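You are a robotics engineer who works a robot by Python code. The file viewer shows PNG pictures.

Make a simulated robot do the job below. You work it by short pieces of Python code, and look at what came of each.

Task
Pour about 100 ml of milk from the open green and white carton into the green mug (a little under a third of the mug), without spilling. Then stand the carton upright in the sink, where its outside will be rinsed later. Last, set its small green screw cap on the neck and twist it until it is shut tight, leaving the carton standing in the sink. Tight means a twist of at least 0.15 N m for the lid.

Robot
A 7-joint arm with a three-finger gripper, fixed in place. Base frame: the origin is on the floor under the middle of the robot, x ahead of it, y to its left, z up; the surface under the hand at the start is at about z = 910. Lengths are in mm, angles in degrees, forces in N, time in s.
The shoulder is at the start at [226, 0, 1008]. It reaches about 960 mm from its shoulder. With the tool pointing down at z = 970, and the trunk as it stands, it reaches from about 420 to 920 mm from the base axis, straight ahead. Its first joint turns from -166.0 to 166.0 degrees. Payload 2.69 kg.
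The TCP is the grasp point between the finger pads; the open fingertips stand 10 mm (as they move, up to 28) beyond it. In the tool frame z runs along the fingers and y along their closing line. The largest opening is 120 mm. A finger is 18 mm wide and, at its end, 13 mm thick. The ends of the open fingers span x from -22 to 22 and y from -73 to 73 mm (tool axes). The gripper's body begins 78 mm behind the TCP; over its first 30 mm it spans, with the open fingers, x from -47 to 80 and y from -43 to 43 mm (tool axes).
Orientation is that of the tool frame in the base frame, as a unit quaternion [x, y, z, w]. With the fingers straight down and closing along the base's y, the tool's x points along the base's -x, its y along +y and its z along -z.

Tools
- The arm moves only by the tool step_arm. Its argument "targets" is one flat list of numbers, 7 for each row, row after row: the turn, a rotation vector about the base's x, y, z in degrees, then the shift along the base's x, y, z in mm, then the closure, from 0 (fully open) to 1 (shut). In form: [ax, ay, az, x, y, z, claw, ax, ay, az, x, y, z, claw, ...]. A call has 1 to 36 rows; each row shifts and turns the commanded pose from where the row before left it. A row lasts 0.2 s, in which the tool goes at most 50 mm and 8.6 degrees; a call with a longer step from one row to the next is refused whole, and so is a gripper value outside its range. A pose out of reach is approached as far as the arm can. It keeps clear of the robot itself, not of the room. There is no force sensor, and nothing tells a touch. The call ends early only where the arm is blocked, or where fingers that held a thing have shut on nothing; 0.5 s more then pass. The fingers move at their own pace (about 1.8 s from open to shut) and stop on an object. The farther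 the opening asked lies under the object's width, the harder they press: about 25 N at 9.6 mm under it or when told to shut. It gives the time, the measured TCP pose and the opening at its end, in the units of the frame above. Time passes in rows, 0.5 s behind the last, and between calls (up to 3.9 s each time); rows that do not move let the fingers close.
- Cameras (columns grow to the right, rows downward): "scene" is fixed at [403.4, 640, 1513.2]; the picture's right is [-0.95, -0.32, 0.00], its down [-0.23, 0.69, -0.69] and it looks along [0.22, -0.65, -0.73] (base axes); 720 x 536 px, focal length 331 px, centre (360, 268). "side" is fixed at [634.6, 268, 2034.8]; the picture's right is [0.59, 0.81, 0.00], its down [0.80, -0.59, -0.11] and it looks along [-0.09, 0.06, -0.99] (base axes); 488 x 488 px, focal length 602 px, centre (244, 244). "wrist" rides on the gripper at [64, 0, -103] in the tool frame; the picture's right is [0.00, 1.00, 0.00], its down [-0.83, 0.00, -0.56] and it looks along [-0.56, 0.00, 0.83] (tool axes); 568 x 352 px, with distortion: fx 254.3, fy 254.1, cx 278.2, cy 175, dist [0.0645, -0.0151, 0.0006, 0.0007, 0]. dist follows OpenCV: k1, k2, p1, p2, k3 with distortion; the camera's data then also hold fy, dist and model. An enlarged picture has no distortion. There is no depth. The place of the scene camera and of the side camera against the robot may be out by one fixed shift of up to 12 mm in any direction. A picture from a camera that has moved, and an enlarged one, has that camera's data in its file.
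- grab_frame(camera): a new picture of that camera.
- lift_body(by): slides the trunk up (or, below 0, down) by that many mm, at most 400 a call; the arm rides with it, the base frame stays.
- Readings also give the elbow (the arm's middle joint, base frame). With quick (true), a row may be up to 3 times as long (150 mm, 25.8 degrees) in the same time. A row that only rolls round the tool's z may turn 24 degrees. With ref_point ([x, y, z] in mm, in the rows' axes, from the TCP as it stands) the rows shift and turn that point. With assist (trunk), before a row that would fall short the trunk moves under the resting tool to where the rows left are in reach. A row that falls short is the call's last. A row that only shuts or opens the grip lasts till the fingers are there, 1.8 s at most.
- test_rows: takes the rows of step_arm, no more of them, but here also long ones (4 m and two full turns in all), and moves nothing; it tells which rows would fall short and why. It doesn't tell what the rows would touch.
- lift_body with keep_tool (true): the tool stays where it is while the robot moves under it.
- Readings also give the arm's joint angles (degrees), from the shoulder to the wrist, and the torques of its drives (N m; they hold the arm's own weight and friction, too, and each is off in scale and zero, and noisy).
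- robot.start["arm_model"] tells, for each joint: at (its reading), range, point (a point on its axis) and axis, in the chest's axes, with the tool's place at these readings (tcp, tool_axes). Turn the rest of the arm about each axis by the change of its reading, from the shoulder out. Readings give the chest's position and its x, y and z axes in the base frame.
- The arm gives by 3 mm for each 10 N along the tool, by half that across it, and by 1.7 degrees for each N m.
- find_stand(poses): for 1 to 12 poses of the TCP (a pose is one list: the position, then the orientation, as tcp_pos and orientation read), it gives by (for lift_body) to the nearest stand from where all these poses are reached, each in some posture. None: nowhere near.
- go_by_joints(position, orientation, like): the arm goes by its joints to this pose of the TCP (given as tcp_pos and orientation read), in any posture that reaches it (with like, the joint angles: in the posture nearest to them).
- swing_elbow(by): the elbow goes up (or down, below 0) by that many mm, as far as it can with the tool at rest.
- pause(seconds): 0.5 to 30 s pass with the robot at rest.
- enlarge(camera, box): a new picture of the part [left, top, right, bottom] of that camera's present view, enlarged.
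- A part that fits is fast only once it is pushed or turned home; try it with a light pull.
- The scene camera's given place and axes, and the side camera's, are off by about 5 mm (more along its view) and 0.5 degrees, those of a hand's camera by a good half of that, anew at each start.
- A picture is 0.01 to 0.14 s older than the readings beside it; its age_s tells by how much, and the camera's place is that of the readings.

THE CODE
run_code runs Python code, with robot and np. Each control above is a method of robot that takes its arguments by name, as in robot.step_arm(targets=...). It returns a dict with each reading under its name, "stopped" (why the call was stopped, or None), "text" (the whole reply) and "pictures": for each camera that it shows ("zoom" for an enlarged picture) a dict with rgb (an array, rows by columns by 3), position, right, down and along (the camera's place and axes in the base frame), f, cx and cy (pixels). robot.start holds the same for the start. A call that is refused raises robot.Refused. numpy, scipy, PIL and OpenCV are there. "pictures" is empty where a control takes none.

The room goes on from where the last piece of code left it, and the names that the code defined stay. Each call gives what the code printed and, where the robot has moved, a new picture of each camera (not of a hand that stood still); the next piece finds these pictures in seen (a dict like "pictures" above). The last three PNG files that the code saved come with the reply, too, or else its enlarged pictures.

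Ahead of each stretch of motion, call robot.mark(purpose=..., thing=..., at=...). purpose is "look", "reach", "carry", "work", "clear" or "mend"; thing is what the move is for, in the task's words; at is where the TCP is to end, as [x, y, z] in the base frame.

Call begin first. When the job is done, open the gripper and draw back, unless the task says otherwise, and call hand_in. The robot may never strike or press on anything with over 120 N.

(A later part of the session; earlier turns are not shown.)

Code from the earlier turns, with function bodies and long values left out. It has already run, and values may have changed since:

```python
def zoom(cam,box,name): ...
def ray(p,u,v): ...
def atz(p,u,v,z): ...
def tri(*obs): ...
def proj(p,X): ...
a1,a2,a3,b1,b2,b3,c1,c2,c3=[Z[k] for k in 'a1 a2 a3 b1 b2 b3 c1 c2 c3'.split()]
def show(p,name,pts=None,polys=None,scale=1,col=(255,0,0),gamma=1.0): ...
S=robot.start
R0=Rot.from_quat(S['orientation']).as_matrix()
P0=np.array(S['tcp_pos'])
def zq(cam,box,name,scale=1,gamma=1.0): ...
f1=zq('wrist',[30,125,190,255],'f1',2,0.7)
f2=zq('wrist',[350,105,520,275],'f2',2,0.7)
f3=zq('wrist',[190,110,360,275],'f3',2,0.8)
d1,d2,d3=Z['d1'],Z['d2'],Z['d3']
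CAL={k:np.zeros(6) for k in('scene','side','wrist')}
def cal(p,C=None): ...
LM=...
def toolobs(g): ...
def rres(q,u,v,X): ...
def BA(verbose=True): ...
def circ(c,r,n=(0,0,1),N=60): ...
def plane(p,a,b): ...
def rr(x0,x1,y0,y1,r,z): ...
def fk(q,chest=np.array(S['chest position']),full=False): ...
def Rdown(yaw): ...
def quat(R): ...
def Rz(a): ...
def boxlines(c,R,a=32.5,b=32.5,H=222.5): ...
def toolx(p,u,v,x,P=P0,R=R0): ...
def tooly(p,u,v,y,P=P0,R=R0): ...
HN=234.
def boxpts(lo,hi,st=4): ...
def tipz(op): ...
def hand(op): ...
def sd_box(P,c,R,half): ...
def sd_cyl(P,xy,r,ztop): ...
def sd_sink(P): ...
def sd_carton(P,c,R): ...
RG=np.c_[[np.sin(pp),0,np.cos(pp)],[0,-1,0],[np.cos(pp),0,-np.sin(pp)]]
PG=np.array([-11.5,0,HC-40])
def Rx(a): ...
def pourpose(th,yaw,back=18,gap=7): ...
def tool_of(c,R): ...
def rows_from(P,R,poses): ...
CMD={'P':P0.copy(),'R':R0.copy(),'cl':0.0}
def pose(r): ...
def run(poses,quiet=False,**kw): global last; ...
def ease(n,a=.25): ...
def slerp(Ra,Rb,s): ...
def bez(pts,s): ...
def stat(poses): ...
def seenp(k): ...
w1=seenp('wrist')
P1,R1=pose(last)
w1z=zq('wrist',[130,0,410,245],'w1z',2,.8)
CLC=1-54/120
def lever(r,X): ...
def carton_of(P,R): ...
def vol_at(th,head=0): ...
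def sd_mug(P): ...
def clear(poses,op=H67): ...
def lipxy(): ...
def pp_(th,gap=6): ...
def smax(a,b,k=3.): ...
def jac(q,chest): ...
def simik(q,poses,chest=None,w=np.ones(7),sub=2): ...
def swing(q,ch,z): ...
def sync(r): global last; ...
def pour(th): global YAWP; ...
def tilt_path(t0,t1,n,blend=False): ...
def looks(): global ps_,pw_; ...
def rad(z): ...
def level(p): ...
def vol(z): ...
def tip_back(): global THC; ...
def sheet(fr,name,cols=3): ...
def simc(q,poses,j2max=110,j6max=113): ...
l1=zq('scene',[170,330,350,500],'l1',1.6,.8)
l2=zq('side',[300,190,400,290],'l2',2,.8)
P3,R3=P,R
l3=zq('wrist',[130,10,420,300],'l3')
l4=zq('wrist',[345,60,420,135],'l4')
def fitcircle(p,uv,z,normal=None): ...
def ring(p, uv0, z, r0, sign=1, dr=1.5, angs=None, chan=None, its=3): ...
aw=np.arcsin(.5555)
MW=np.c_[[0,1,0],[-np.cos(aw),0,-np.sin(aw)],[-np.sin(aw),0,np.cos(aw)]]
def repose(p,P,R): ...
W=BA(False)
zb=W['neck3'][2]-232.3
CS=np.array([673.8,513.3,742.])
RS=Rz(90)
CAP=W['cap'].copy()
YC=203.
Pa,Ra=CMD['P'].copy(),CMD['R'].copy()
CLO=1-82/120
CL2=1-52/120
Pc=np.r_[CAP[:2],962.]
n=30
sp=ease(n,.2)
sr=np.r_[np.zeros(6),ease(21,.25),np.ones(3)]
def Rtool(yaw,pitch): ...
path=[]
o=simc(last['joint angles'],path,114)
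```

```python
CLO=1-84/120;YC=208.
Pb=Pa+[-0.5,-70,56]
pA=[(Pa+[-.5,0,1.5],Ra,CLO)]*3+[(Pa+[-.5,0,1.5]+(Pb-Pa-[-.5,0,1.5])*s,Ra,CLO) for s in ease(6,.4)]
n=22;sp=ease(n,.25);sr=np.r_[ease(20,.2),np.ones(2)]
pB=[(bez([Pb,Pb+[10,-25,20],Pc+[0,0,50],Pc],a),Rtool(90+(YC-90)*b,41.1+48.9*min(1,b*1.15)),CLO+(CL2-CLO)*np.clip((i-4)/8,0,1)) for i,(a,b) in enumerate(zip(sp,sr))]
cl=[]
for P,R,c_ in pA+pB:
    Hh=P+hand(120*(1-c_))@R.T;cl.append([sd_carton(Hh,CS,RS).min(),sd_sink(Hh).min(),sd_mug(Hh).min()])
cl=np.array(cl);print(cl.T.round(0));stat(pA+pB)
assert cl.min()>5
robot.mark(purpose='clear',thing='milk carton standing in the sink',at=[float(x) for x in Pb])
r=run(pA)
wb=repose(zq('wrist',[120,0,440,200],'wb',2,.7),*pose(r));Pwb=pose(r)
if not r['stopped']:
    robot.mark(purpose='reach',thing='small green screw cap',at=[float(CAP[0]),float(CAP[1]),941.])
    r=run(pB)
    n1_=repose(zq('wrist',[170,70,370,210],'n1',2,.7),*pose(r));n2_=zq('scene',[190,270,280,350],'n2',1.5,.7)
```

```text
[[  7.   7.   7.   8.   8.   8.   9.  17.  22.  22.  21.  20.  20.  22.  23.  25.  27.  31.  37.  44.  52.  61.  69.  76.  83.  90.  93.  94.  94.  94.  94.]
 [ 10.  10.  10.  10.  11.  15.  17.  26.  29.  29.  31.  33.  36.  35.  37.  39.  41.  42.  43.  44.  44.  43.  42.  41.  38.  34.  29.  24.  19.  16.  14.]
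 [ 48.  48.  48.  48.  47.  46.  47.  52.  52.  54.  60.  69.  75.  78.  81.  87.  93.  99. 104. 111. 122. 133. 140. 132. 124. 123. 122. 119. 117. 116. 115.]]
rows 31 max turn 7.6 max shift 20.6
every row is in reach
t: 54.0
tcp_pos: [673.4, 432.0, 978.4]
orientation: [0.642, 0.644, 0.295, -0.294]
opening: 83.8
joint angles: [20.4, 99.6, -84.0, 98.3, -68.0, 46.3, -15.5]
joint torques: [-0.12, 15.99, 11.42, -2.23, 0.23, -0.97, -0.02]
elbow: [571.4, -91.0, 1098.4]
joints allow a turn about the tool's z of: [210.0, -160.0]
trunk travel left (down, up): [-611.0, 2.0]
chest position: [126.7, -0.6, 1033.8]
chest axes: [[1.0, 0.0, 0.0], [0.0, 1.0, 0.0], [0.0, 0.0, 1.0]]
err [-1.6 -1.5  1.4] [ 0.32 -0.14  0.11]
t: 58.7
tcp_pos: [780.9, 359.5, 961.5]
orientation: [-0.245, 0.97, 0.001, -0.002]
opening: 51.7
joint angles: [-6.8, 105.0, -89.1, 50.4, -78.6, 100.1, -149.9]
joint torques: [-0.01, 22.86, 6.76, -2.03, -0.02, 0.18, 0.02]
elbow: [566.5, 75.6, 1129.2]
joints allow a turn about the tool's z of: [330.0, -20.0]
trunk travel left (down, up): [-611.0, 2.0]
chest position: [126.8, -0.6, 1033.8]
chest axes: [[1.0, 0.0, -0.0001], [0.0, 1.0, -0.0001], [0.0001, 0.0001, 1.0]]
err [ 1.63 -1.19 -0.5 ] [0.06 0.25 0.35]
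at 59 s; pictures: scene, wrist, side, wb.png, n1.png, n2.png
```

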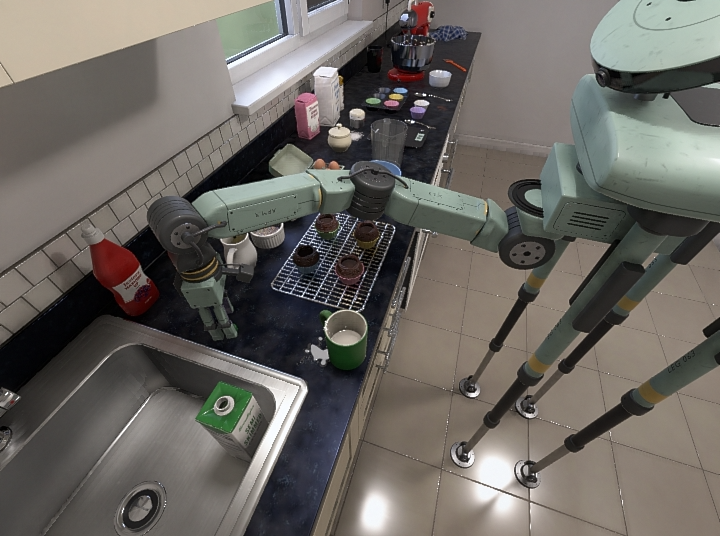

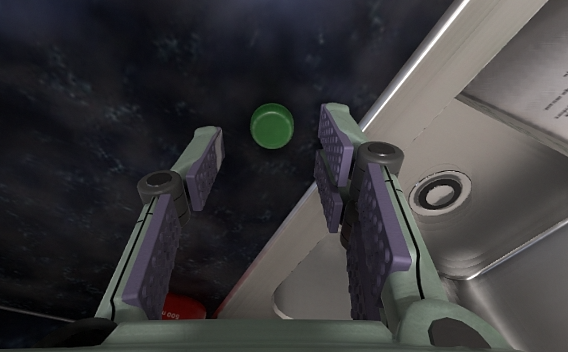

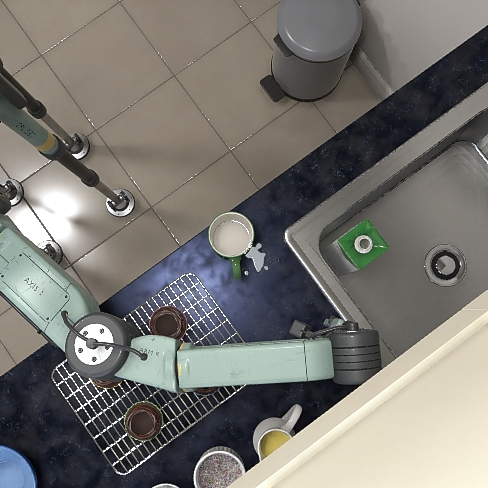

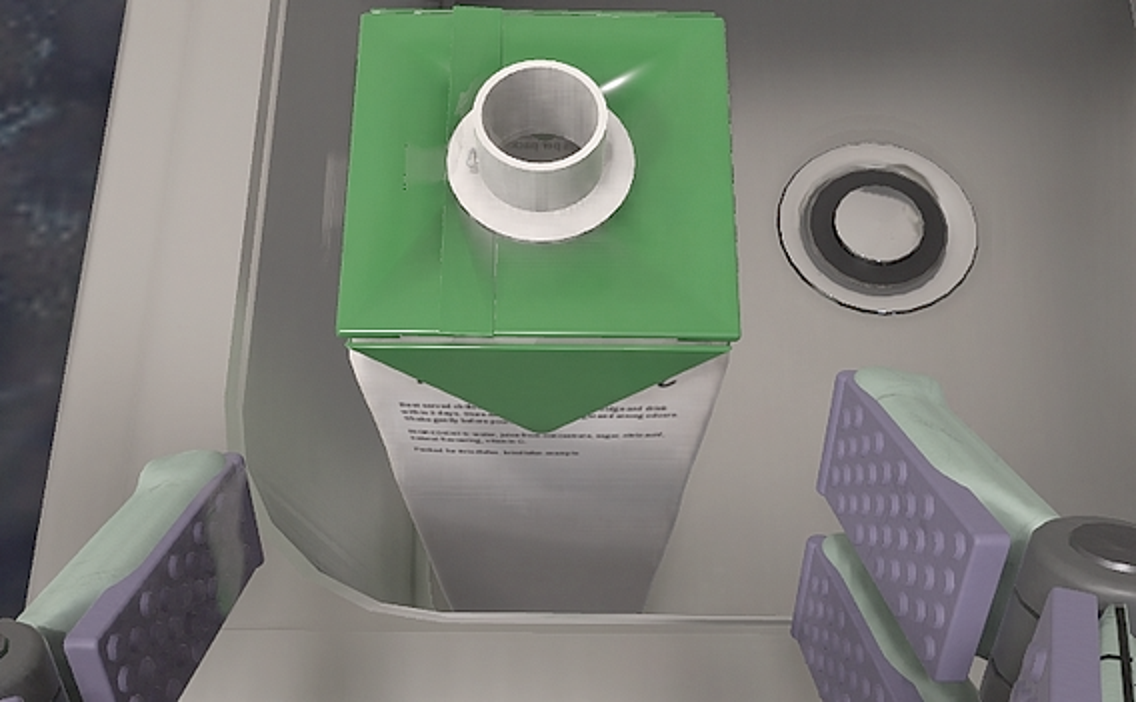

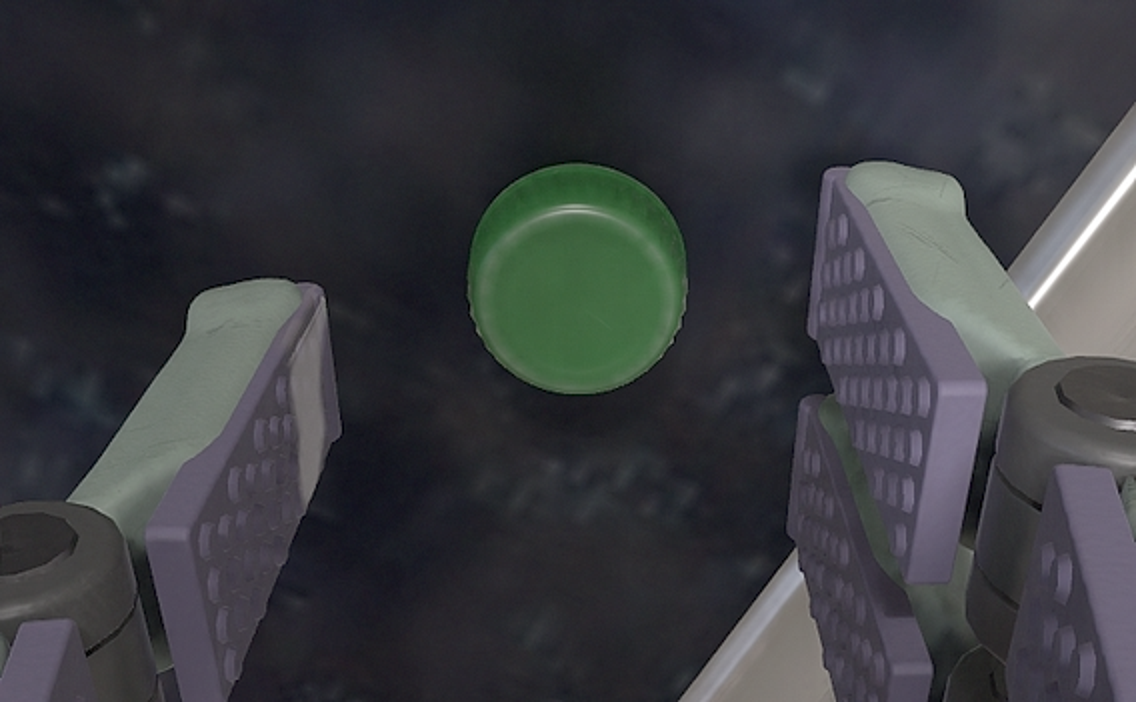

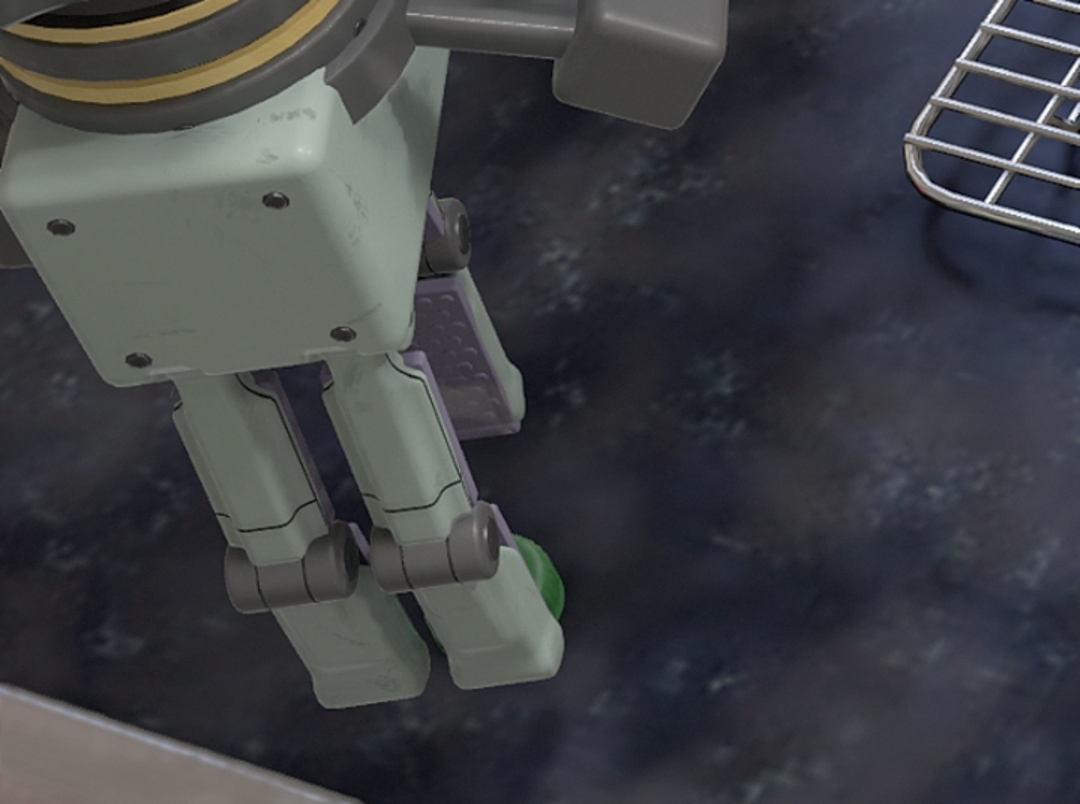

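```python
P4,R4=pose(last);N1=cal(n1_)
for nm,u,v,x in[('single tip +',323,285,9),('single tip -',342,434,-9),('two tip 22',822,170,22),('two tip 4',806,332,4),('two tip -4',799,399,-4),('two tip -22',786,535,-22),('base',185,531,9),('base',938,382,22)]:
    print(nm,toolx(N1,u/2,v/2,x,P4,R4))
print('scene single tip',tooly(cal(n2_),520/1.5,433/1.5,-25.85,P4,R4))
print('scene two tips',tooly(cal(n2_),318/1.5,709/1.5,38.85,P4,R4),tooly(cal(n2_),558/1.5,678/1.5,38.85,P4,R4))
GCH=[-.5,1,-.5]
top=ring(N1,(578/2,300/2),920.3,12.3,-1,1.5,angs=np.arange(-40,100,5),chan=GCH);bot=ring(N1,(578/2,268/2),910,13.3,-1,1.5,angs=np.arange(140,280,5),chan=GCH)
print(top,bot);print('cap in tool',R4.T@(top[0]-P4),R4.T@(bot[0]-P4))
show(N1,'o1',polys=[circ(CAP,12.5),circ([*CAP[:2],910],13.4)],pts=[P4+R4@[0,0,41]],scale=2,gamma=.7)
q1_=zq('scene',[185,372,275,462],'q1');q2_=zq('side',[330,210,400,280],'q2')
ua=ring(cal(q1_),proj(cal(q1_),[674,513.5,974])[0],974,9.3,1,1.5)[3];ub=ring(cal(q2_),proj(cal(q2_),[674,513.5,974])[0],974,9.3,1,1.5)[3];uc=ring(cal(wb),(540/2,112/2),974,9.3,1,1.5)
print(uc)
NK=tri((cal(q1_),*ua),(cal(q2_),*ub));print('neck',NK,tri((cal(q1_),*ua),(cal(q2_),*ub),(cal(wb),*uc[3])))
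NECK=NK[0];CS=NECK-[0,0,232.3]
show(cal(q1_),'q1',polys=boxlines(CS,Rz(90),H=221.3),scale=1.6,gamma=.7);show(cal(q2_),'q2',polys=boxlines(CS,Rz(90),H=221.3),scale=2,gamma=.8)
```

```text
single tip + [  9.   -25.79  27.22]
single tip - [ -9.   -25.73  27.28]
two tip 22 [22.   25.24 26.12]
two tip 4 [ 4.   25.47 27.15]
two tip -4 [-4.   25.42 26.93]
two tip -22 [-22.    25.47  26.64]
base [  9.   -27.69 -19.1 ]
base [ 22.    26.91 -19.31]
scene single tip [  8.7  -25.85  27.31]
scene two tips [-23.72  38.85  24.04] [22.18 38.85 25.17]
(array([779.32, 359.46, 920.3 ]), np.float64(12.37453099682108), np.float64(0.038312835073661525), array([288.44, 150.29])) (array([779.94, 359.77, 910.  ]), np.float64(13.544024572476534), np.float64(0.03740113059466845), array([289.02, 136.09]))
cap in tool [ 1.27  0.59 41.21] [ 0.54  0.55 51.5 ]
(array([673.73, 511.66, 974.  ]), np.float64(9.212763947414976), np.float64(0.035823619130200574), array([270.1 ,  57.14]))
neck (array([674.86, 513.85, 972.89]), [0.0, 0.0]) (array([674.51, 513.71, 972.47]), [0.5, 0.5, 0.9])
at 59 s; pictures: o1.png, q1.png, q2.png
```

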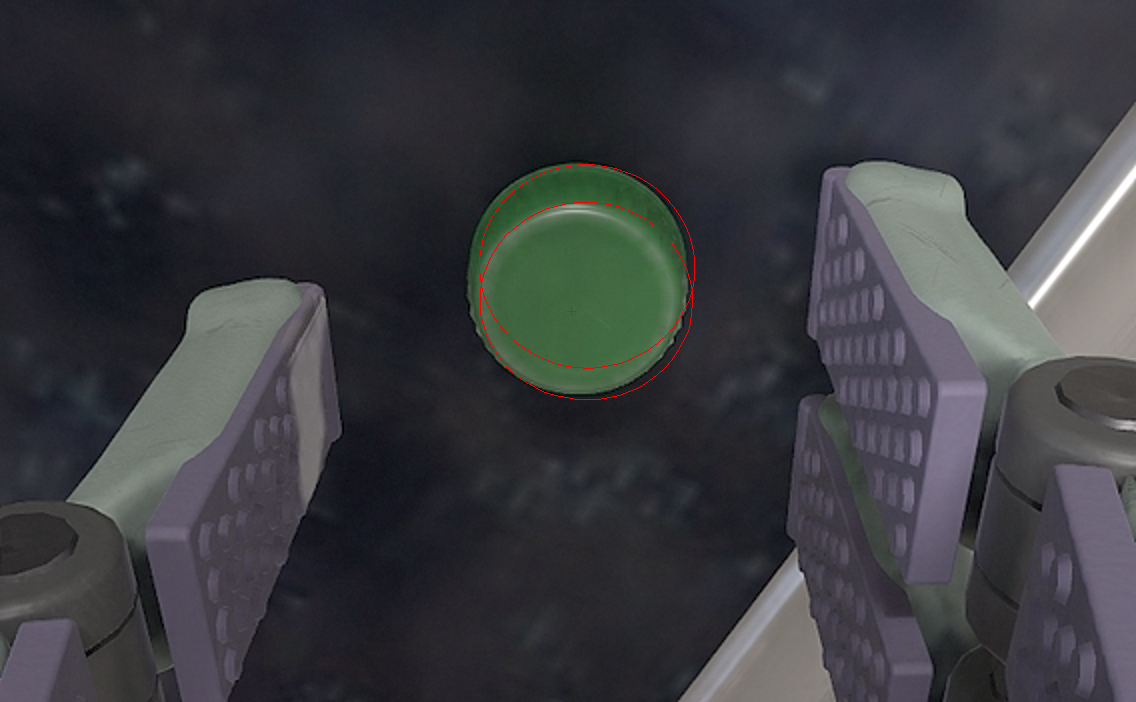

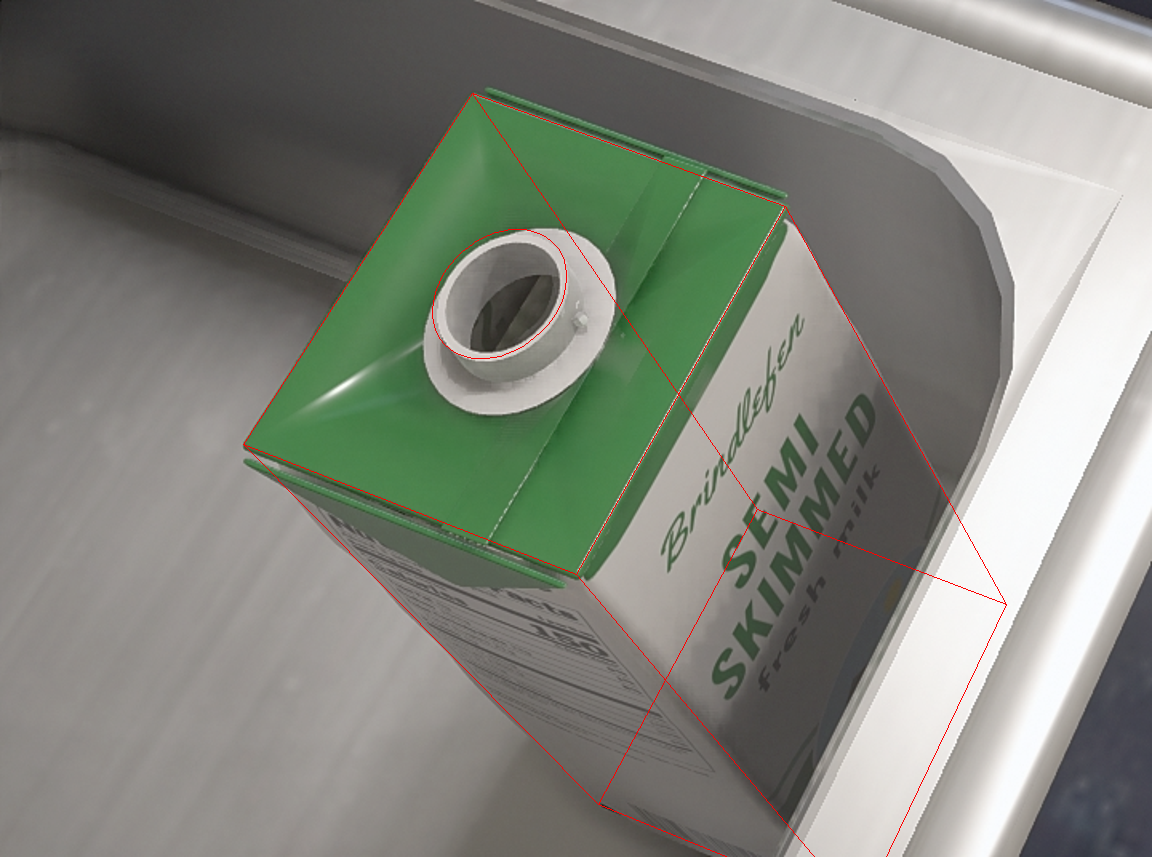

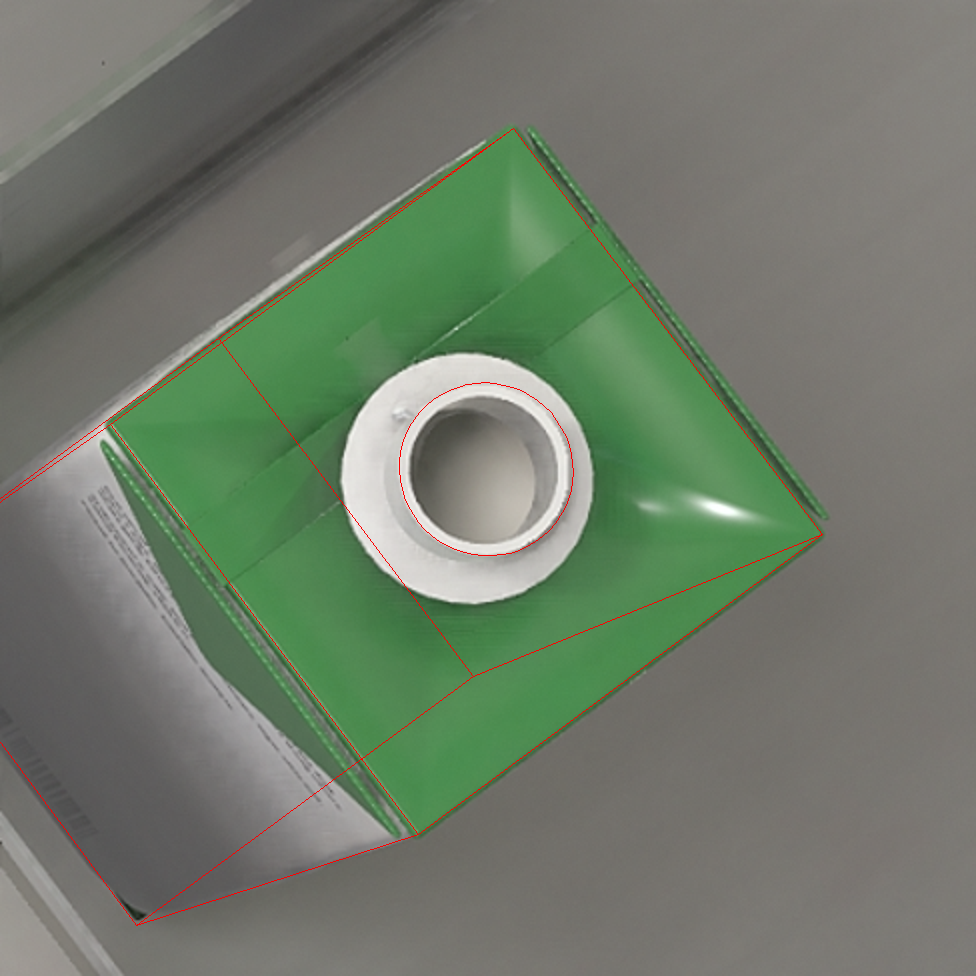

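```python
Pa,Ra=CMD['P'].copy(),CMD['R'].copy()
dP=R4@np.array([.9,.55,21.6]);CLK=1-14/120
path=[(Pa+dP*s,Ra,CL2+(1-38/120-CL2)*s) for s in ease(5,.5)]
robot.mark(purpose='reach',thing='small green screw cap',at=[float(x) for x in Pa+dP])
r=run(path+[(Pa+dP,Ra,1-38/120)]+[(Pa+dP,Ra,CLK)]*4)
r1_=repose(zq('wrist',[190,100,350,200],'r1',2,.7),*pose(r));r2_=zq('scene',[195,290,270,350],'r2',1.5,.7)
```

```text
t: 61.3
tcp_pos: [778.2, 359.9, 940.0]
orientation: [-0.244, 0.97, 0.001, -0.001]
opening: 26.6
joint angles: [-5.7, 103.4, -89.6, 53.4, -79.2, 98.3, -148.4]
joint torques: [0.36, 23.07, 7.3, -1.81, 0.0, 0.21, 0.03]
elbow: [570.0, 67.3, 1116.2]
joints allow a turn about the tool's z of: [330.0, -20.0]
trunk travel left (down, up): [-611.0, 2.0]
chest position: [126.7, -0.6, 1033.8]
chest axes: [[1.0, 0.0, 0.0], [0.0, 1.0, 0.0], [0.0, 0.0, 1.0]]
err [ 0.08 -0.87 -0.4 ] [0.08 0.14 0.24]
at 61 s; pictures: scene, wrist, side, r1.png, r2.png
```

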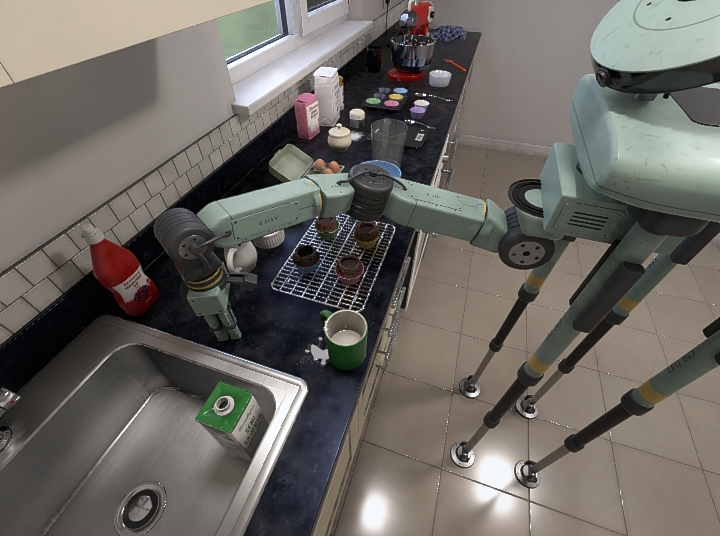

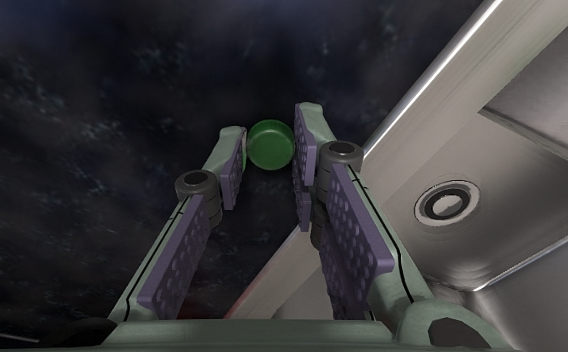

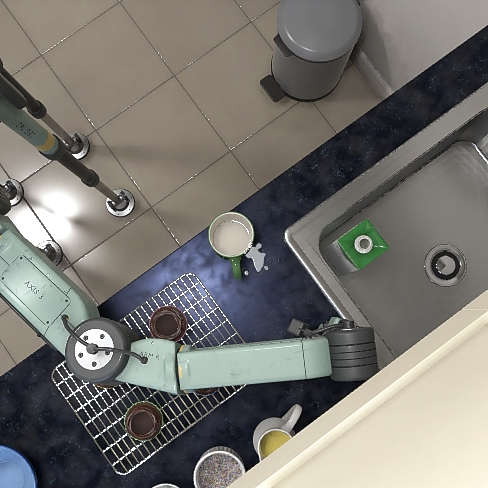

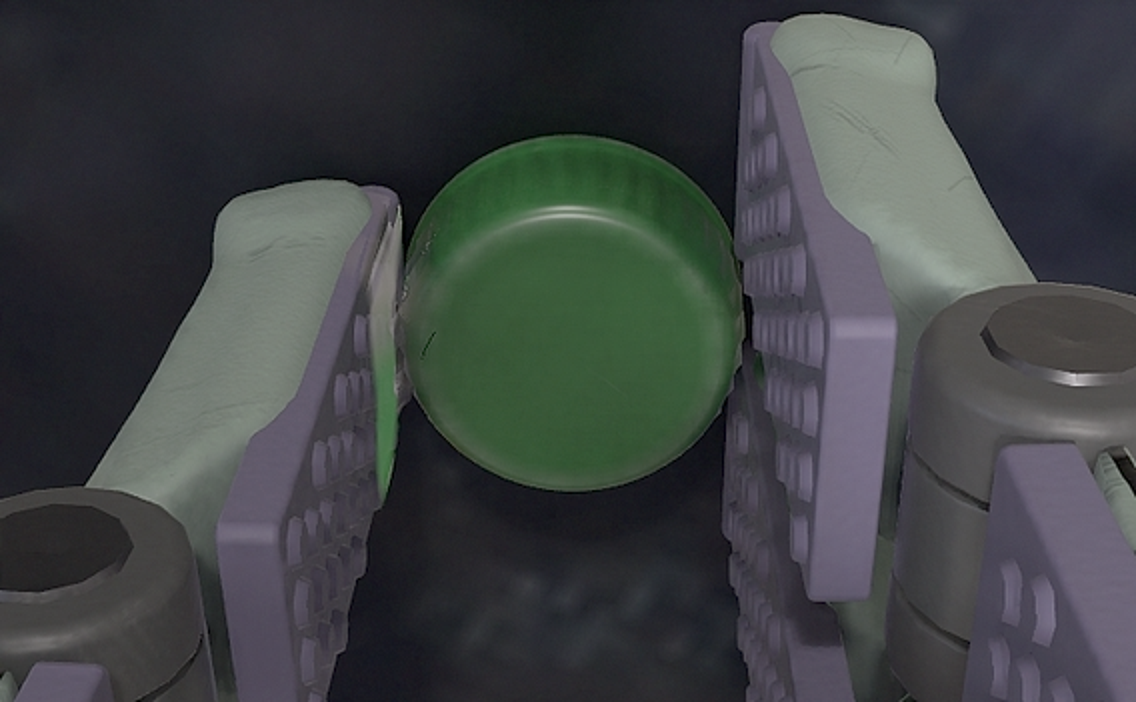

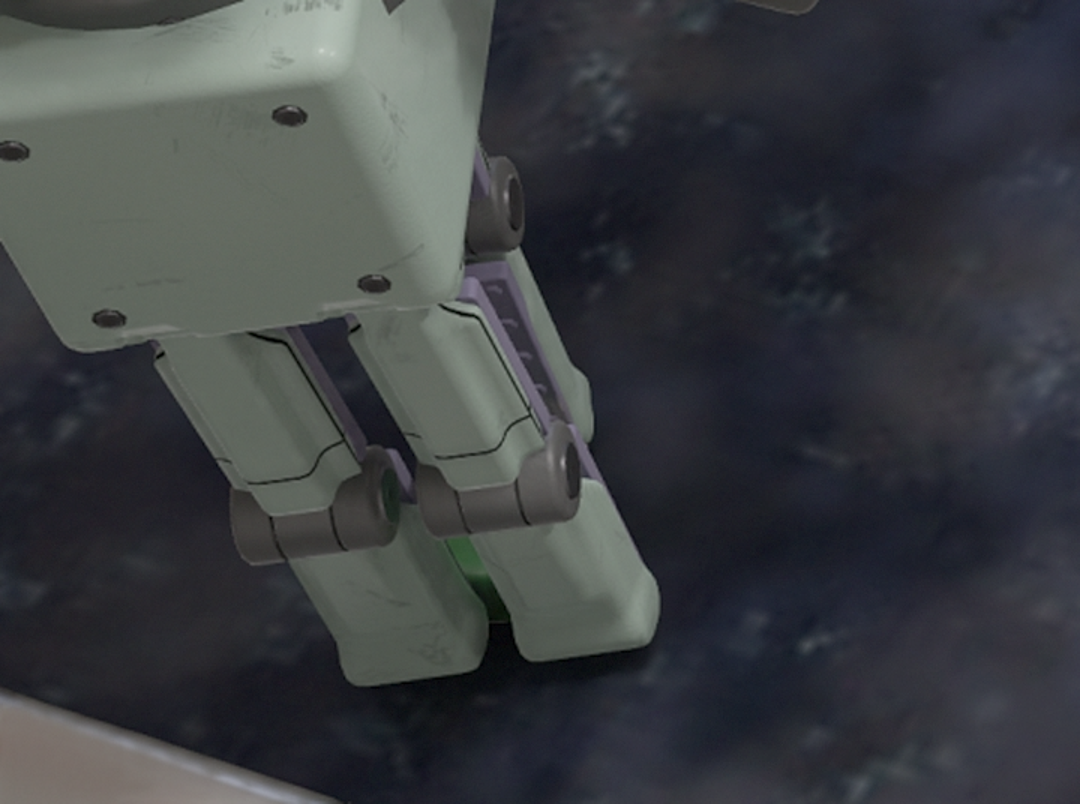

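```python
P5,R5=pose(last)
def capintool(p,P,R,zb=30.):
    q=cal(p);z0=(P+R@[0,0,zb])[2];yw=np.degrees(np.arctan2(R[1,0],R[0,0]))
    t=ring(q,proj(q,P+R@[0,0,zb-10.3])[0],z0+10.3,12.3,-1,1.5,angs=yw+180+np.arange(-55,56,4),chan=GCH)
    b=ring(q,proj(q,P+R@[0,0,zb])[0],z0,13.4,-1,1.5,angs=yw+np.arange(-60,61,4),chan=GCH)
    return R.T@(t[0]-P),t[1],R.T@(b[0]-P),b[1]
print(capintool(r1_,P5,R5))
Pa,Ra=CMD['P'].copy(),CMD['R'].copy()
Ph=NECK+[0,0.8,40.5];YH=216.
n=20
path=[(bez([Pa,Pa+[0,0,85],Ph+[45,-65,12],Ph],s),Rdown(YC+(YH-YC)*s),CLK) for s in ease(n,.3)]
H27=np.vstack([hand(26.6),circ([0,0,30],13.5)])
cl=np.array([[sd_carton(P+H27@R.T,CS,RS).min(),(P+H27@R.T)[:,2].min(),P[1]] for P,R,_ in path]);print(cl.T.round(0))
o=simc(last['joint angles'],path,114);print(o[[5,10,15,19]].round(0));stat(path)
assert cl[:,0].min()>6 and o[:,9].min()>1090
robot.mark(purpose='carry',thing='small green screw cap to the neck of the carton',at=[float(x) for x in NECK+[0,0,25]])
r=run(path)
s1_=repose(zq('wrist',[170,40,380,190],'s1',2.4,.7),*pose(r));s2_=zq('scene',[170,360,270,450],'s2',1.5,.7)
```

```text
(array([-0.65,  0.18, 19.7 ]), np.float64(12.191974785942572), array([-1.  ,  0.09, 30.  ]), np.float64(13.372969264274783))
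[[105. 105. 104. 103. 100.  94.  85.  75.  64.  52.  41.  31.  26.  23.  14.  12.  11.   9.   9.   8.]
 [913. 918. 927. 938. 949. 959. 967. 974. 979. 983. 986. 988. 989. 989. 988. 987. 986. 985. 984. 983.]
 [361. 361. 362. 365. 369. 375. 383. 392. 402. 413. 425. 438. 451. 464. 478. 490. 500. 508. 513. 515.]]
[[ -10.  107.  -89.   48.  -78.  102. -151.  560.   92. 1140.]
 [ -18.  109.  -89.   42.  -78.  105. -151.  539.  138. 1152.]
 [ -29.  109.  -90.   33.  -79.  106. -151.  507.  197. 1150.]
 [ -34.  108.  -91.   28.  -80.  106. -153.  489.  222. 1146.]]
rows 20 max turn 0.5 max shift 16.1
every row is in reach
t: 65.7
tcp_pos: [675.1, 514.3, 1012.9]
orientation: [-0.309, 0.951, 0.001, -0.002]
opening: 26.6
joint angles: [-33.9, 108.2, -90.8, 28.5, -80.1, 105.6, -152.4]
joint torques: [0.49, 24.26, 3.88, -1.09, -0.09, 0.23, 0.06]
elbow: [489.9, 220.0, 1145.4]
joints allow a turn about the tool's z of: [320.0, -20.0]
trunk travel left (down, up): [-611.0, 2.0]
chest position: [126.7, -0.5, 1033.8]
chest axes: [[1.0, 0.0, 0.0], [0.0, 1.0, -0.0001], [0.0, 0.0001, 1.0]]
err [ 0.24 -0.35 -0.49] [0.04 0.25 0.  ]
at 66 s; pictures: scene, wrist, side, s1.png, s2.png
```

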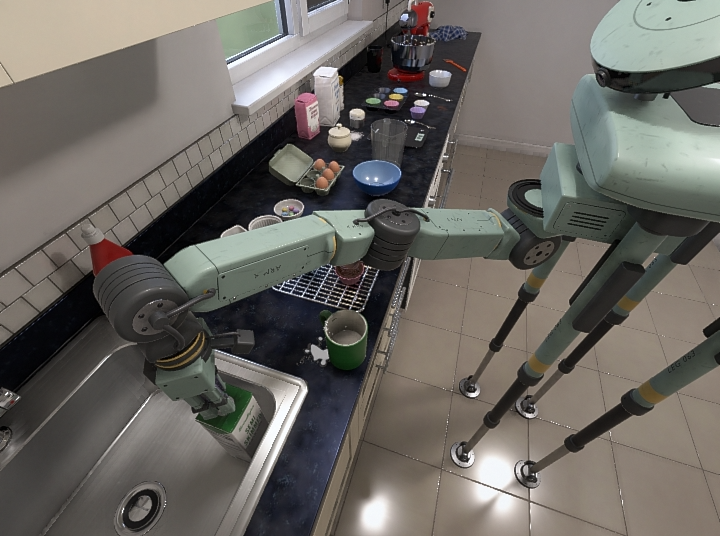

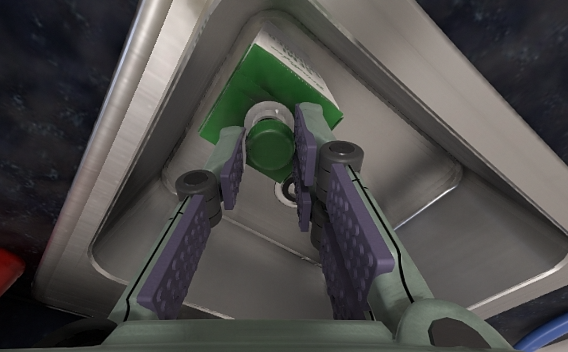

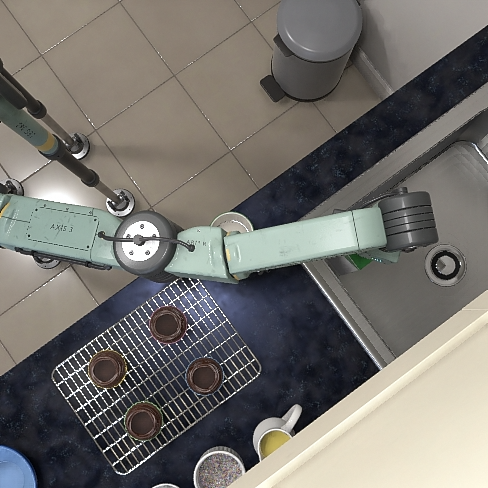

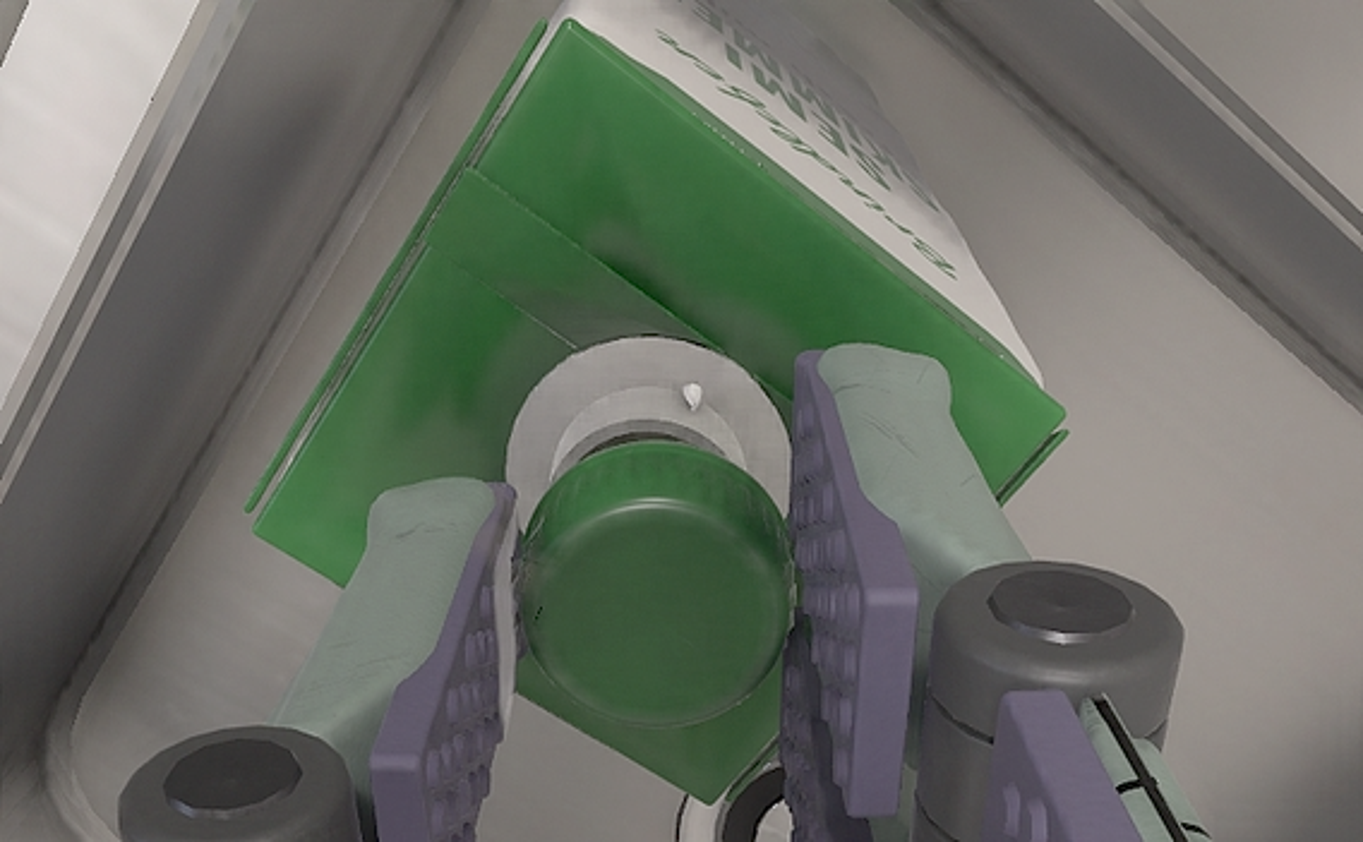

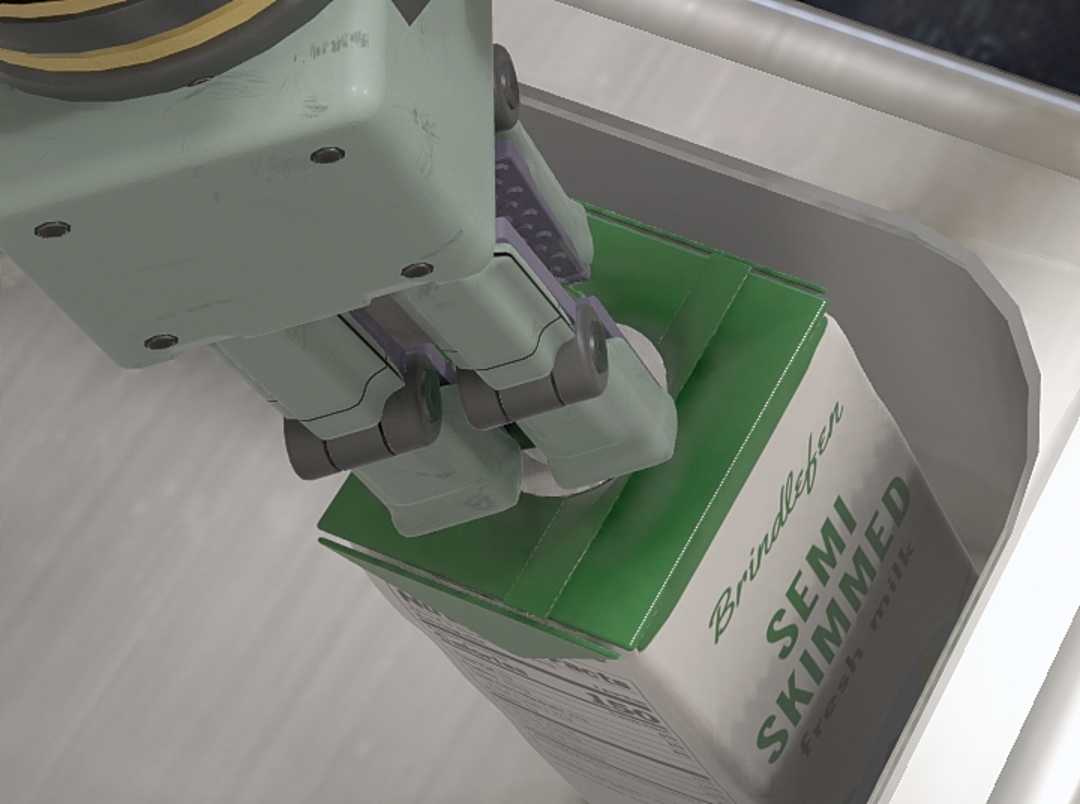

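```python
P6,R6=pose(last);S1=cal(s1_)
print('cap',capintool(s1_,P6,R6))
# flange height & radius from fixed cameras
fa=ring(cal(q2_),(467/2,478/2),963.5,16,-1,1.5);fb=ring(cal(q1_),(520/1.6,321/1.6),963.5,16,-1,1.5,angs=np.arange(50,260,5));FL=tri((cal(q1_),*fb[3]),(cal(q2_),*fa[3]))[0];print('flange',FL,fa[1],fb[1])
KC=[tri((cal(q1_),a[0]/1.6,a[1]/1.6),(cal(q2_),b[0]/2,b[1]/2))[0] for a,b in(((785,205),(110,424)),((579,576),(515,126)),((243,444),(823,536)),((473,94),(419,838)))];print(np.array(KC))
cuv=np.array([(569,17),(1068,414),(710,806),(251,531)])/2.4
for z in(960,961.5,963):
    X=np.array([atz(S1,u,v,z) for u,v in cuv]);print(z,X.mean(0),np.linalg.norm(X[0]-X[2]),np.linalg.norm(X[1]-X[3]))
KC=np.array(KC);print(KC.mean(0),np.linalg.norm(KC[0]-KC[2]),np.linalg.norm(KC[1]-KC[3]))
fl_=ring(S1,proj(S1,FL)[0],FL[2],fa[1],-1,1.5,angs=YH+np.arange(-70,71,4));print('flange wrist',fl_[:3],'tool',R6.T@(fl_[0]-P6))
show(S1,'o1',polys=[circ(NECK,9.3),circ(FL,fa[1]),circ(P6+R6@[-.8,0.1,30],13.4)],pts=KC,scale=2.4,gamma=.7)
```

```text
cap (array([-1.46,  0.48, 19.7 ]), np.float64(10.330613255332583), array([-1.16,  0.14, 30.  ]), np.float64(13.481213898541695))
flange [674.84 513.85 962.85] 16.030781125501164 15.992945547666196
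[[642.29 481.28 962.28]
 [642.06 546.49 961.78]
 [707.55 546.35 961.75]
 [707.76 481.19 961.06]]
960 [675.77 513.58 960.  ] 92.2888132466083 92.46511040922636
961.5 [675.25 513.25 961.5 ] 91.37944033120709 91.55400034000212
963 [674.73 512.92 963.  ] 90.47006741580589 90.64289027077805
[674.92 513.83 961.72] 92.15397152538486 92.63770156603567
flange wrist (array([675.47, 513.37, 962.85]), np.float64(15.834735635250928), np.float64(0.03753081660776428)) tool [ 0.09 -1.13 50.05]
at 66 s; pictures: o1.png
```

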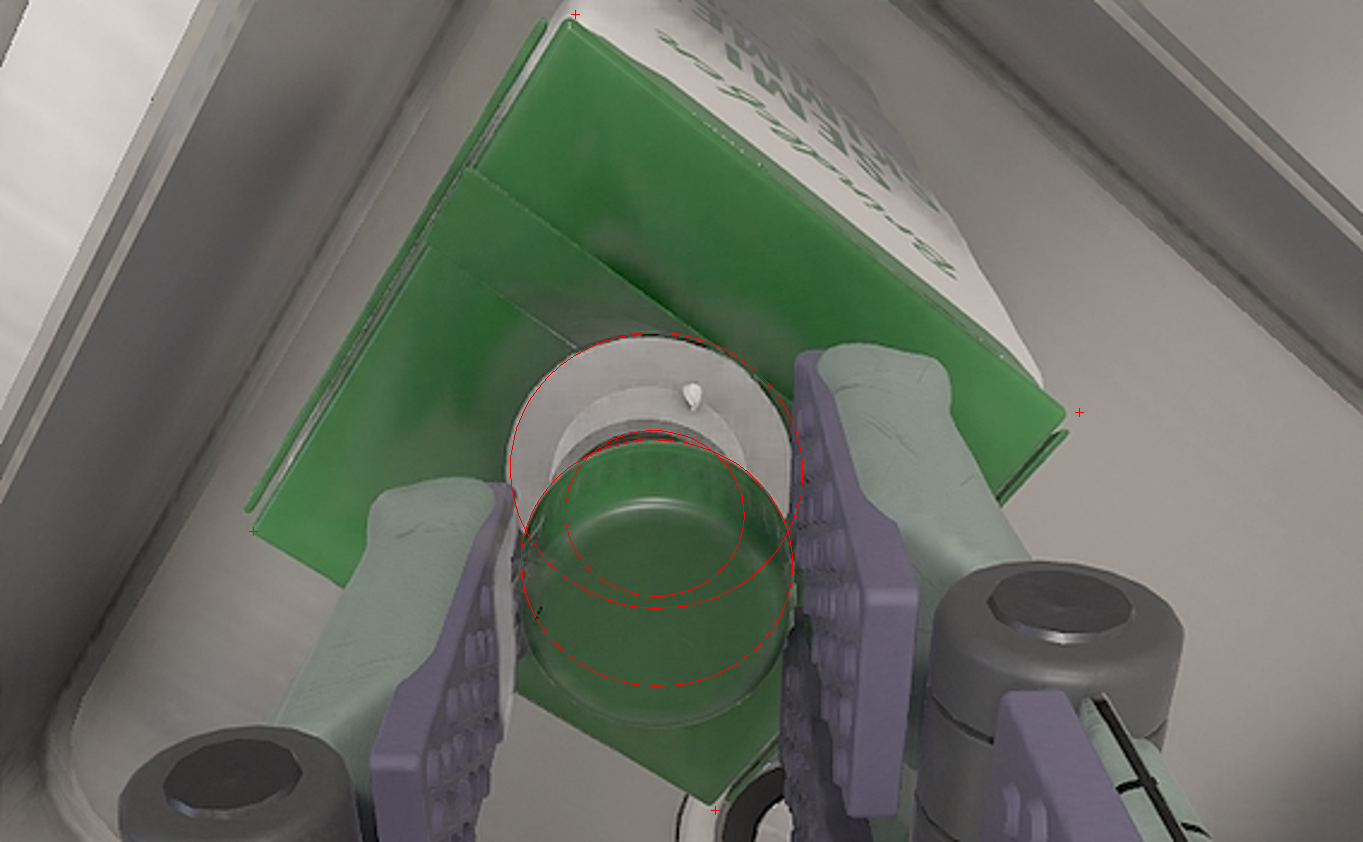

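```python
Pa,Ra=CMD['P'].copy(),CMD['R'].copy()
dxy=R6@np.array([.7,-1.2,0]);dxy[2]=0
path=[(Pa+dxy*min(1,s*4)+np.array([0,0,-16.])*s,Ra,CLK) for s in ease(10,.5)]
robot.mark(purpose='carry',thing='small green screw cap to the neck of the carton',at=[float(x) for x in path[-1][0]])
r=run(path)
def wl(name='o1'):
    p=repose(zq('wrist',[170,50,380,200],name,2.2,.7),*pose(last));return p
t1_=wl();P,R=pose(last)
fl_=ring(cal(t1_),proj(cal(t1_),FL)[0],FL[2],16,-1,1.5,angs=YH+np.arange(-50,51,4));print('flange tool',R.T@(fl_[0]-P),fl_[1],'cap',capintool(t1_,P,R))
```

```text
t: 68.0
tcp_pos: [674.3, 511.7, 999.3]
orientation: [-0.309, 0.951, 0.002, -0.003]
opening: 26.6
joint angles: [-31.5, 107.2, -90.4, 32.9, -79.8, 104.2, -150.3]
joint torques: [0.27, 22.8, 4.14, -1.47, -0.23, 0.02, -0.01]
elbow: [498.8, 209.5, 1139.4]
joints allow a turn about the tool's z of: [320.0, -20.0]
trunk travel left (down, up): [-611.0, 2.0]
chest position: [125.5, -0.2, 1034.7]
chest axes: [[1.0, 0.0, 0.0003], [0.0, 1.0, 0.0002], [-0.0003, -0.0002, 1.0]]
err [-0.7  -1.57  1.91] [0.11 0.4  0.  ]
flange tool [-1.73  0.08 36.45] 16.27069071959709 cap (array([-2.02, -1.17, 19.68]), np.float64(10.262720433046443), array([-1.16,  0.15, 30.  ]), np.float64(13.505855125649308))
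at 68 s; pictures: scene, wrist, side, o1.png
```

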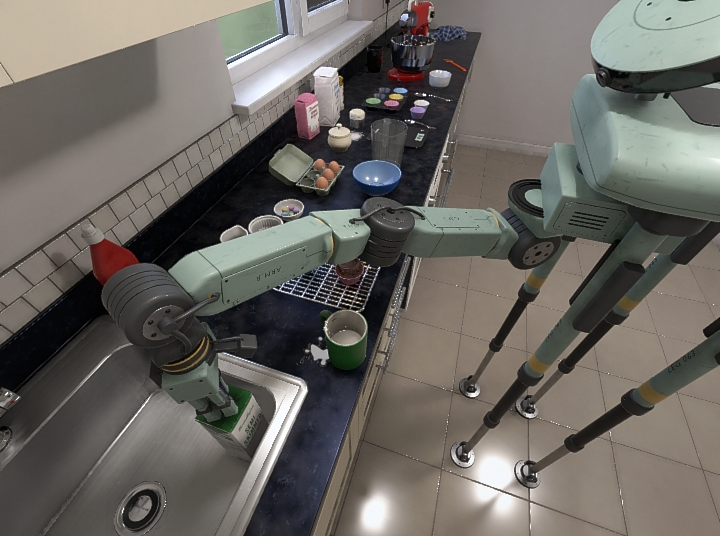

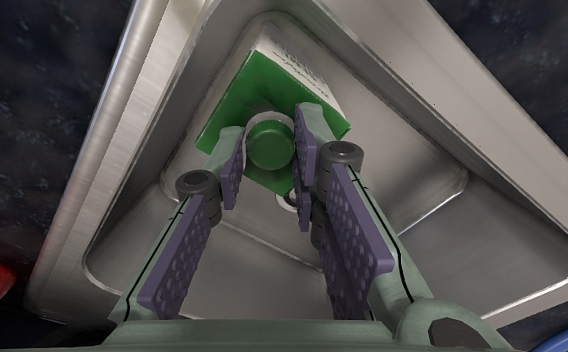

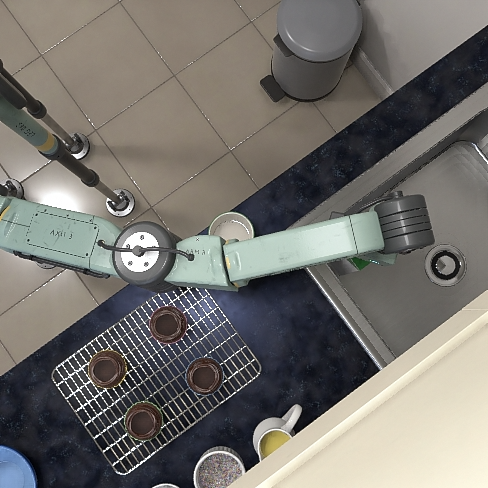

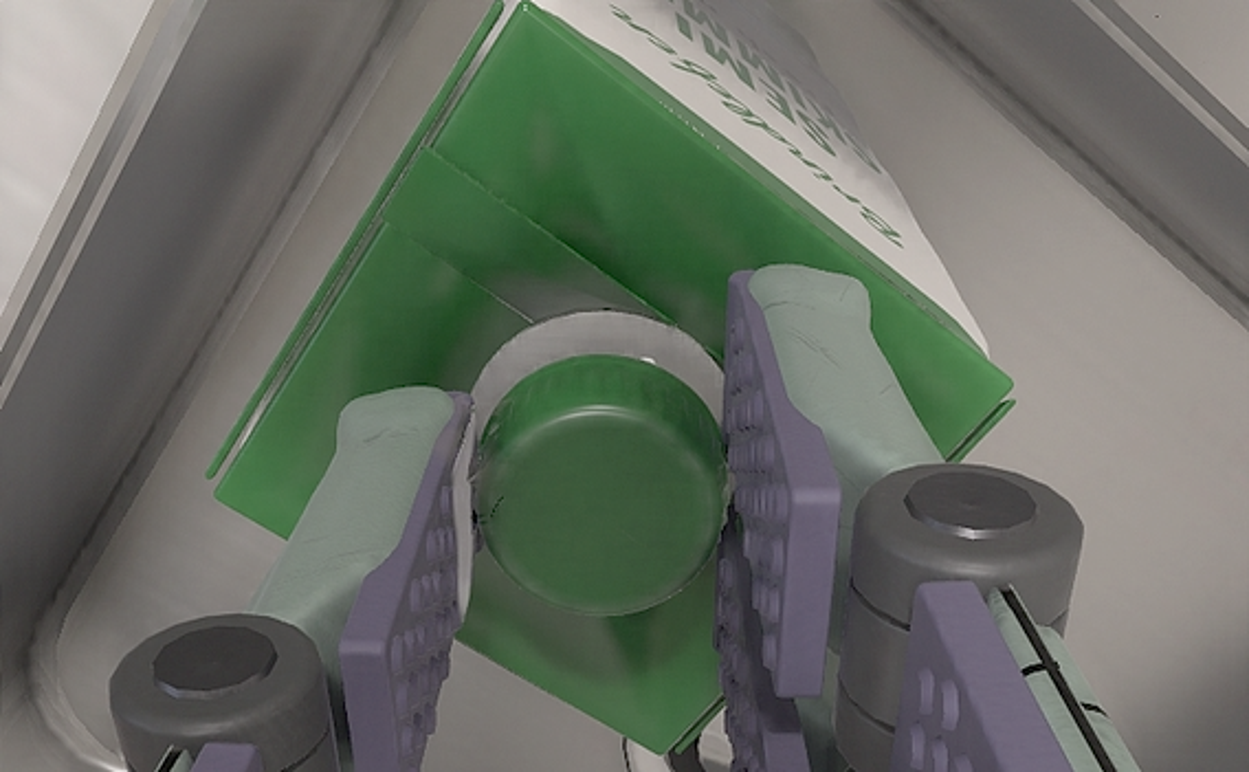

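```python
def edgefit(p,P,R,yaw0,zt0,c0=(0,0)):
    """carton top in the tool frame from its four corners (uv)"""
    pass
def top_in_tool(p,P,R,cuv,diag=92.0):
    q=cal(p);rays=[ray(q,u,v) for u,v in cuv]
    def pts(z): return np.array([(lambda o,d:o+d*(z-o[2])/d[2])(R.T@(o-P),R.T@d) for o,d in rays])
    X=pts(40);dg=(np.linalg.norm(X[0]-X[2])+np.linalg.norm(X[1]-X[3]))/2
    oz=(R.T@(rays[0][0]-P))[2];z=oz+(40-oz)*diag/dg;X=pts(z)
    return X.mean(0)
print(top_in_tool(s1_,P6,R6,cuv))
print(top_in_tool(t1_,P,R,np.array([(524,-1),(1015,384),(664,755),(213,494)])/2.2))
t2_=zq('scene',[170,360,270,450],'t2');show(cal(t2_),'t2',pts=KC,scale=1.5,gamma=.7)
```

```text
[-0.01 -1.14 52.17]
[-1.13  0.22 38.3 ]
at 68 s; pictures: t2.png
```

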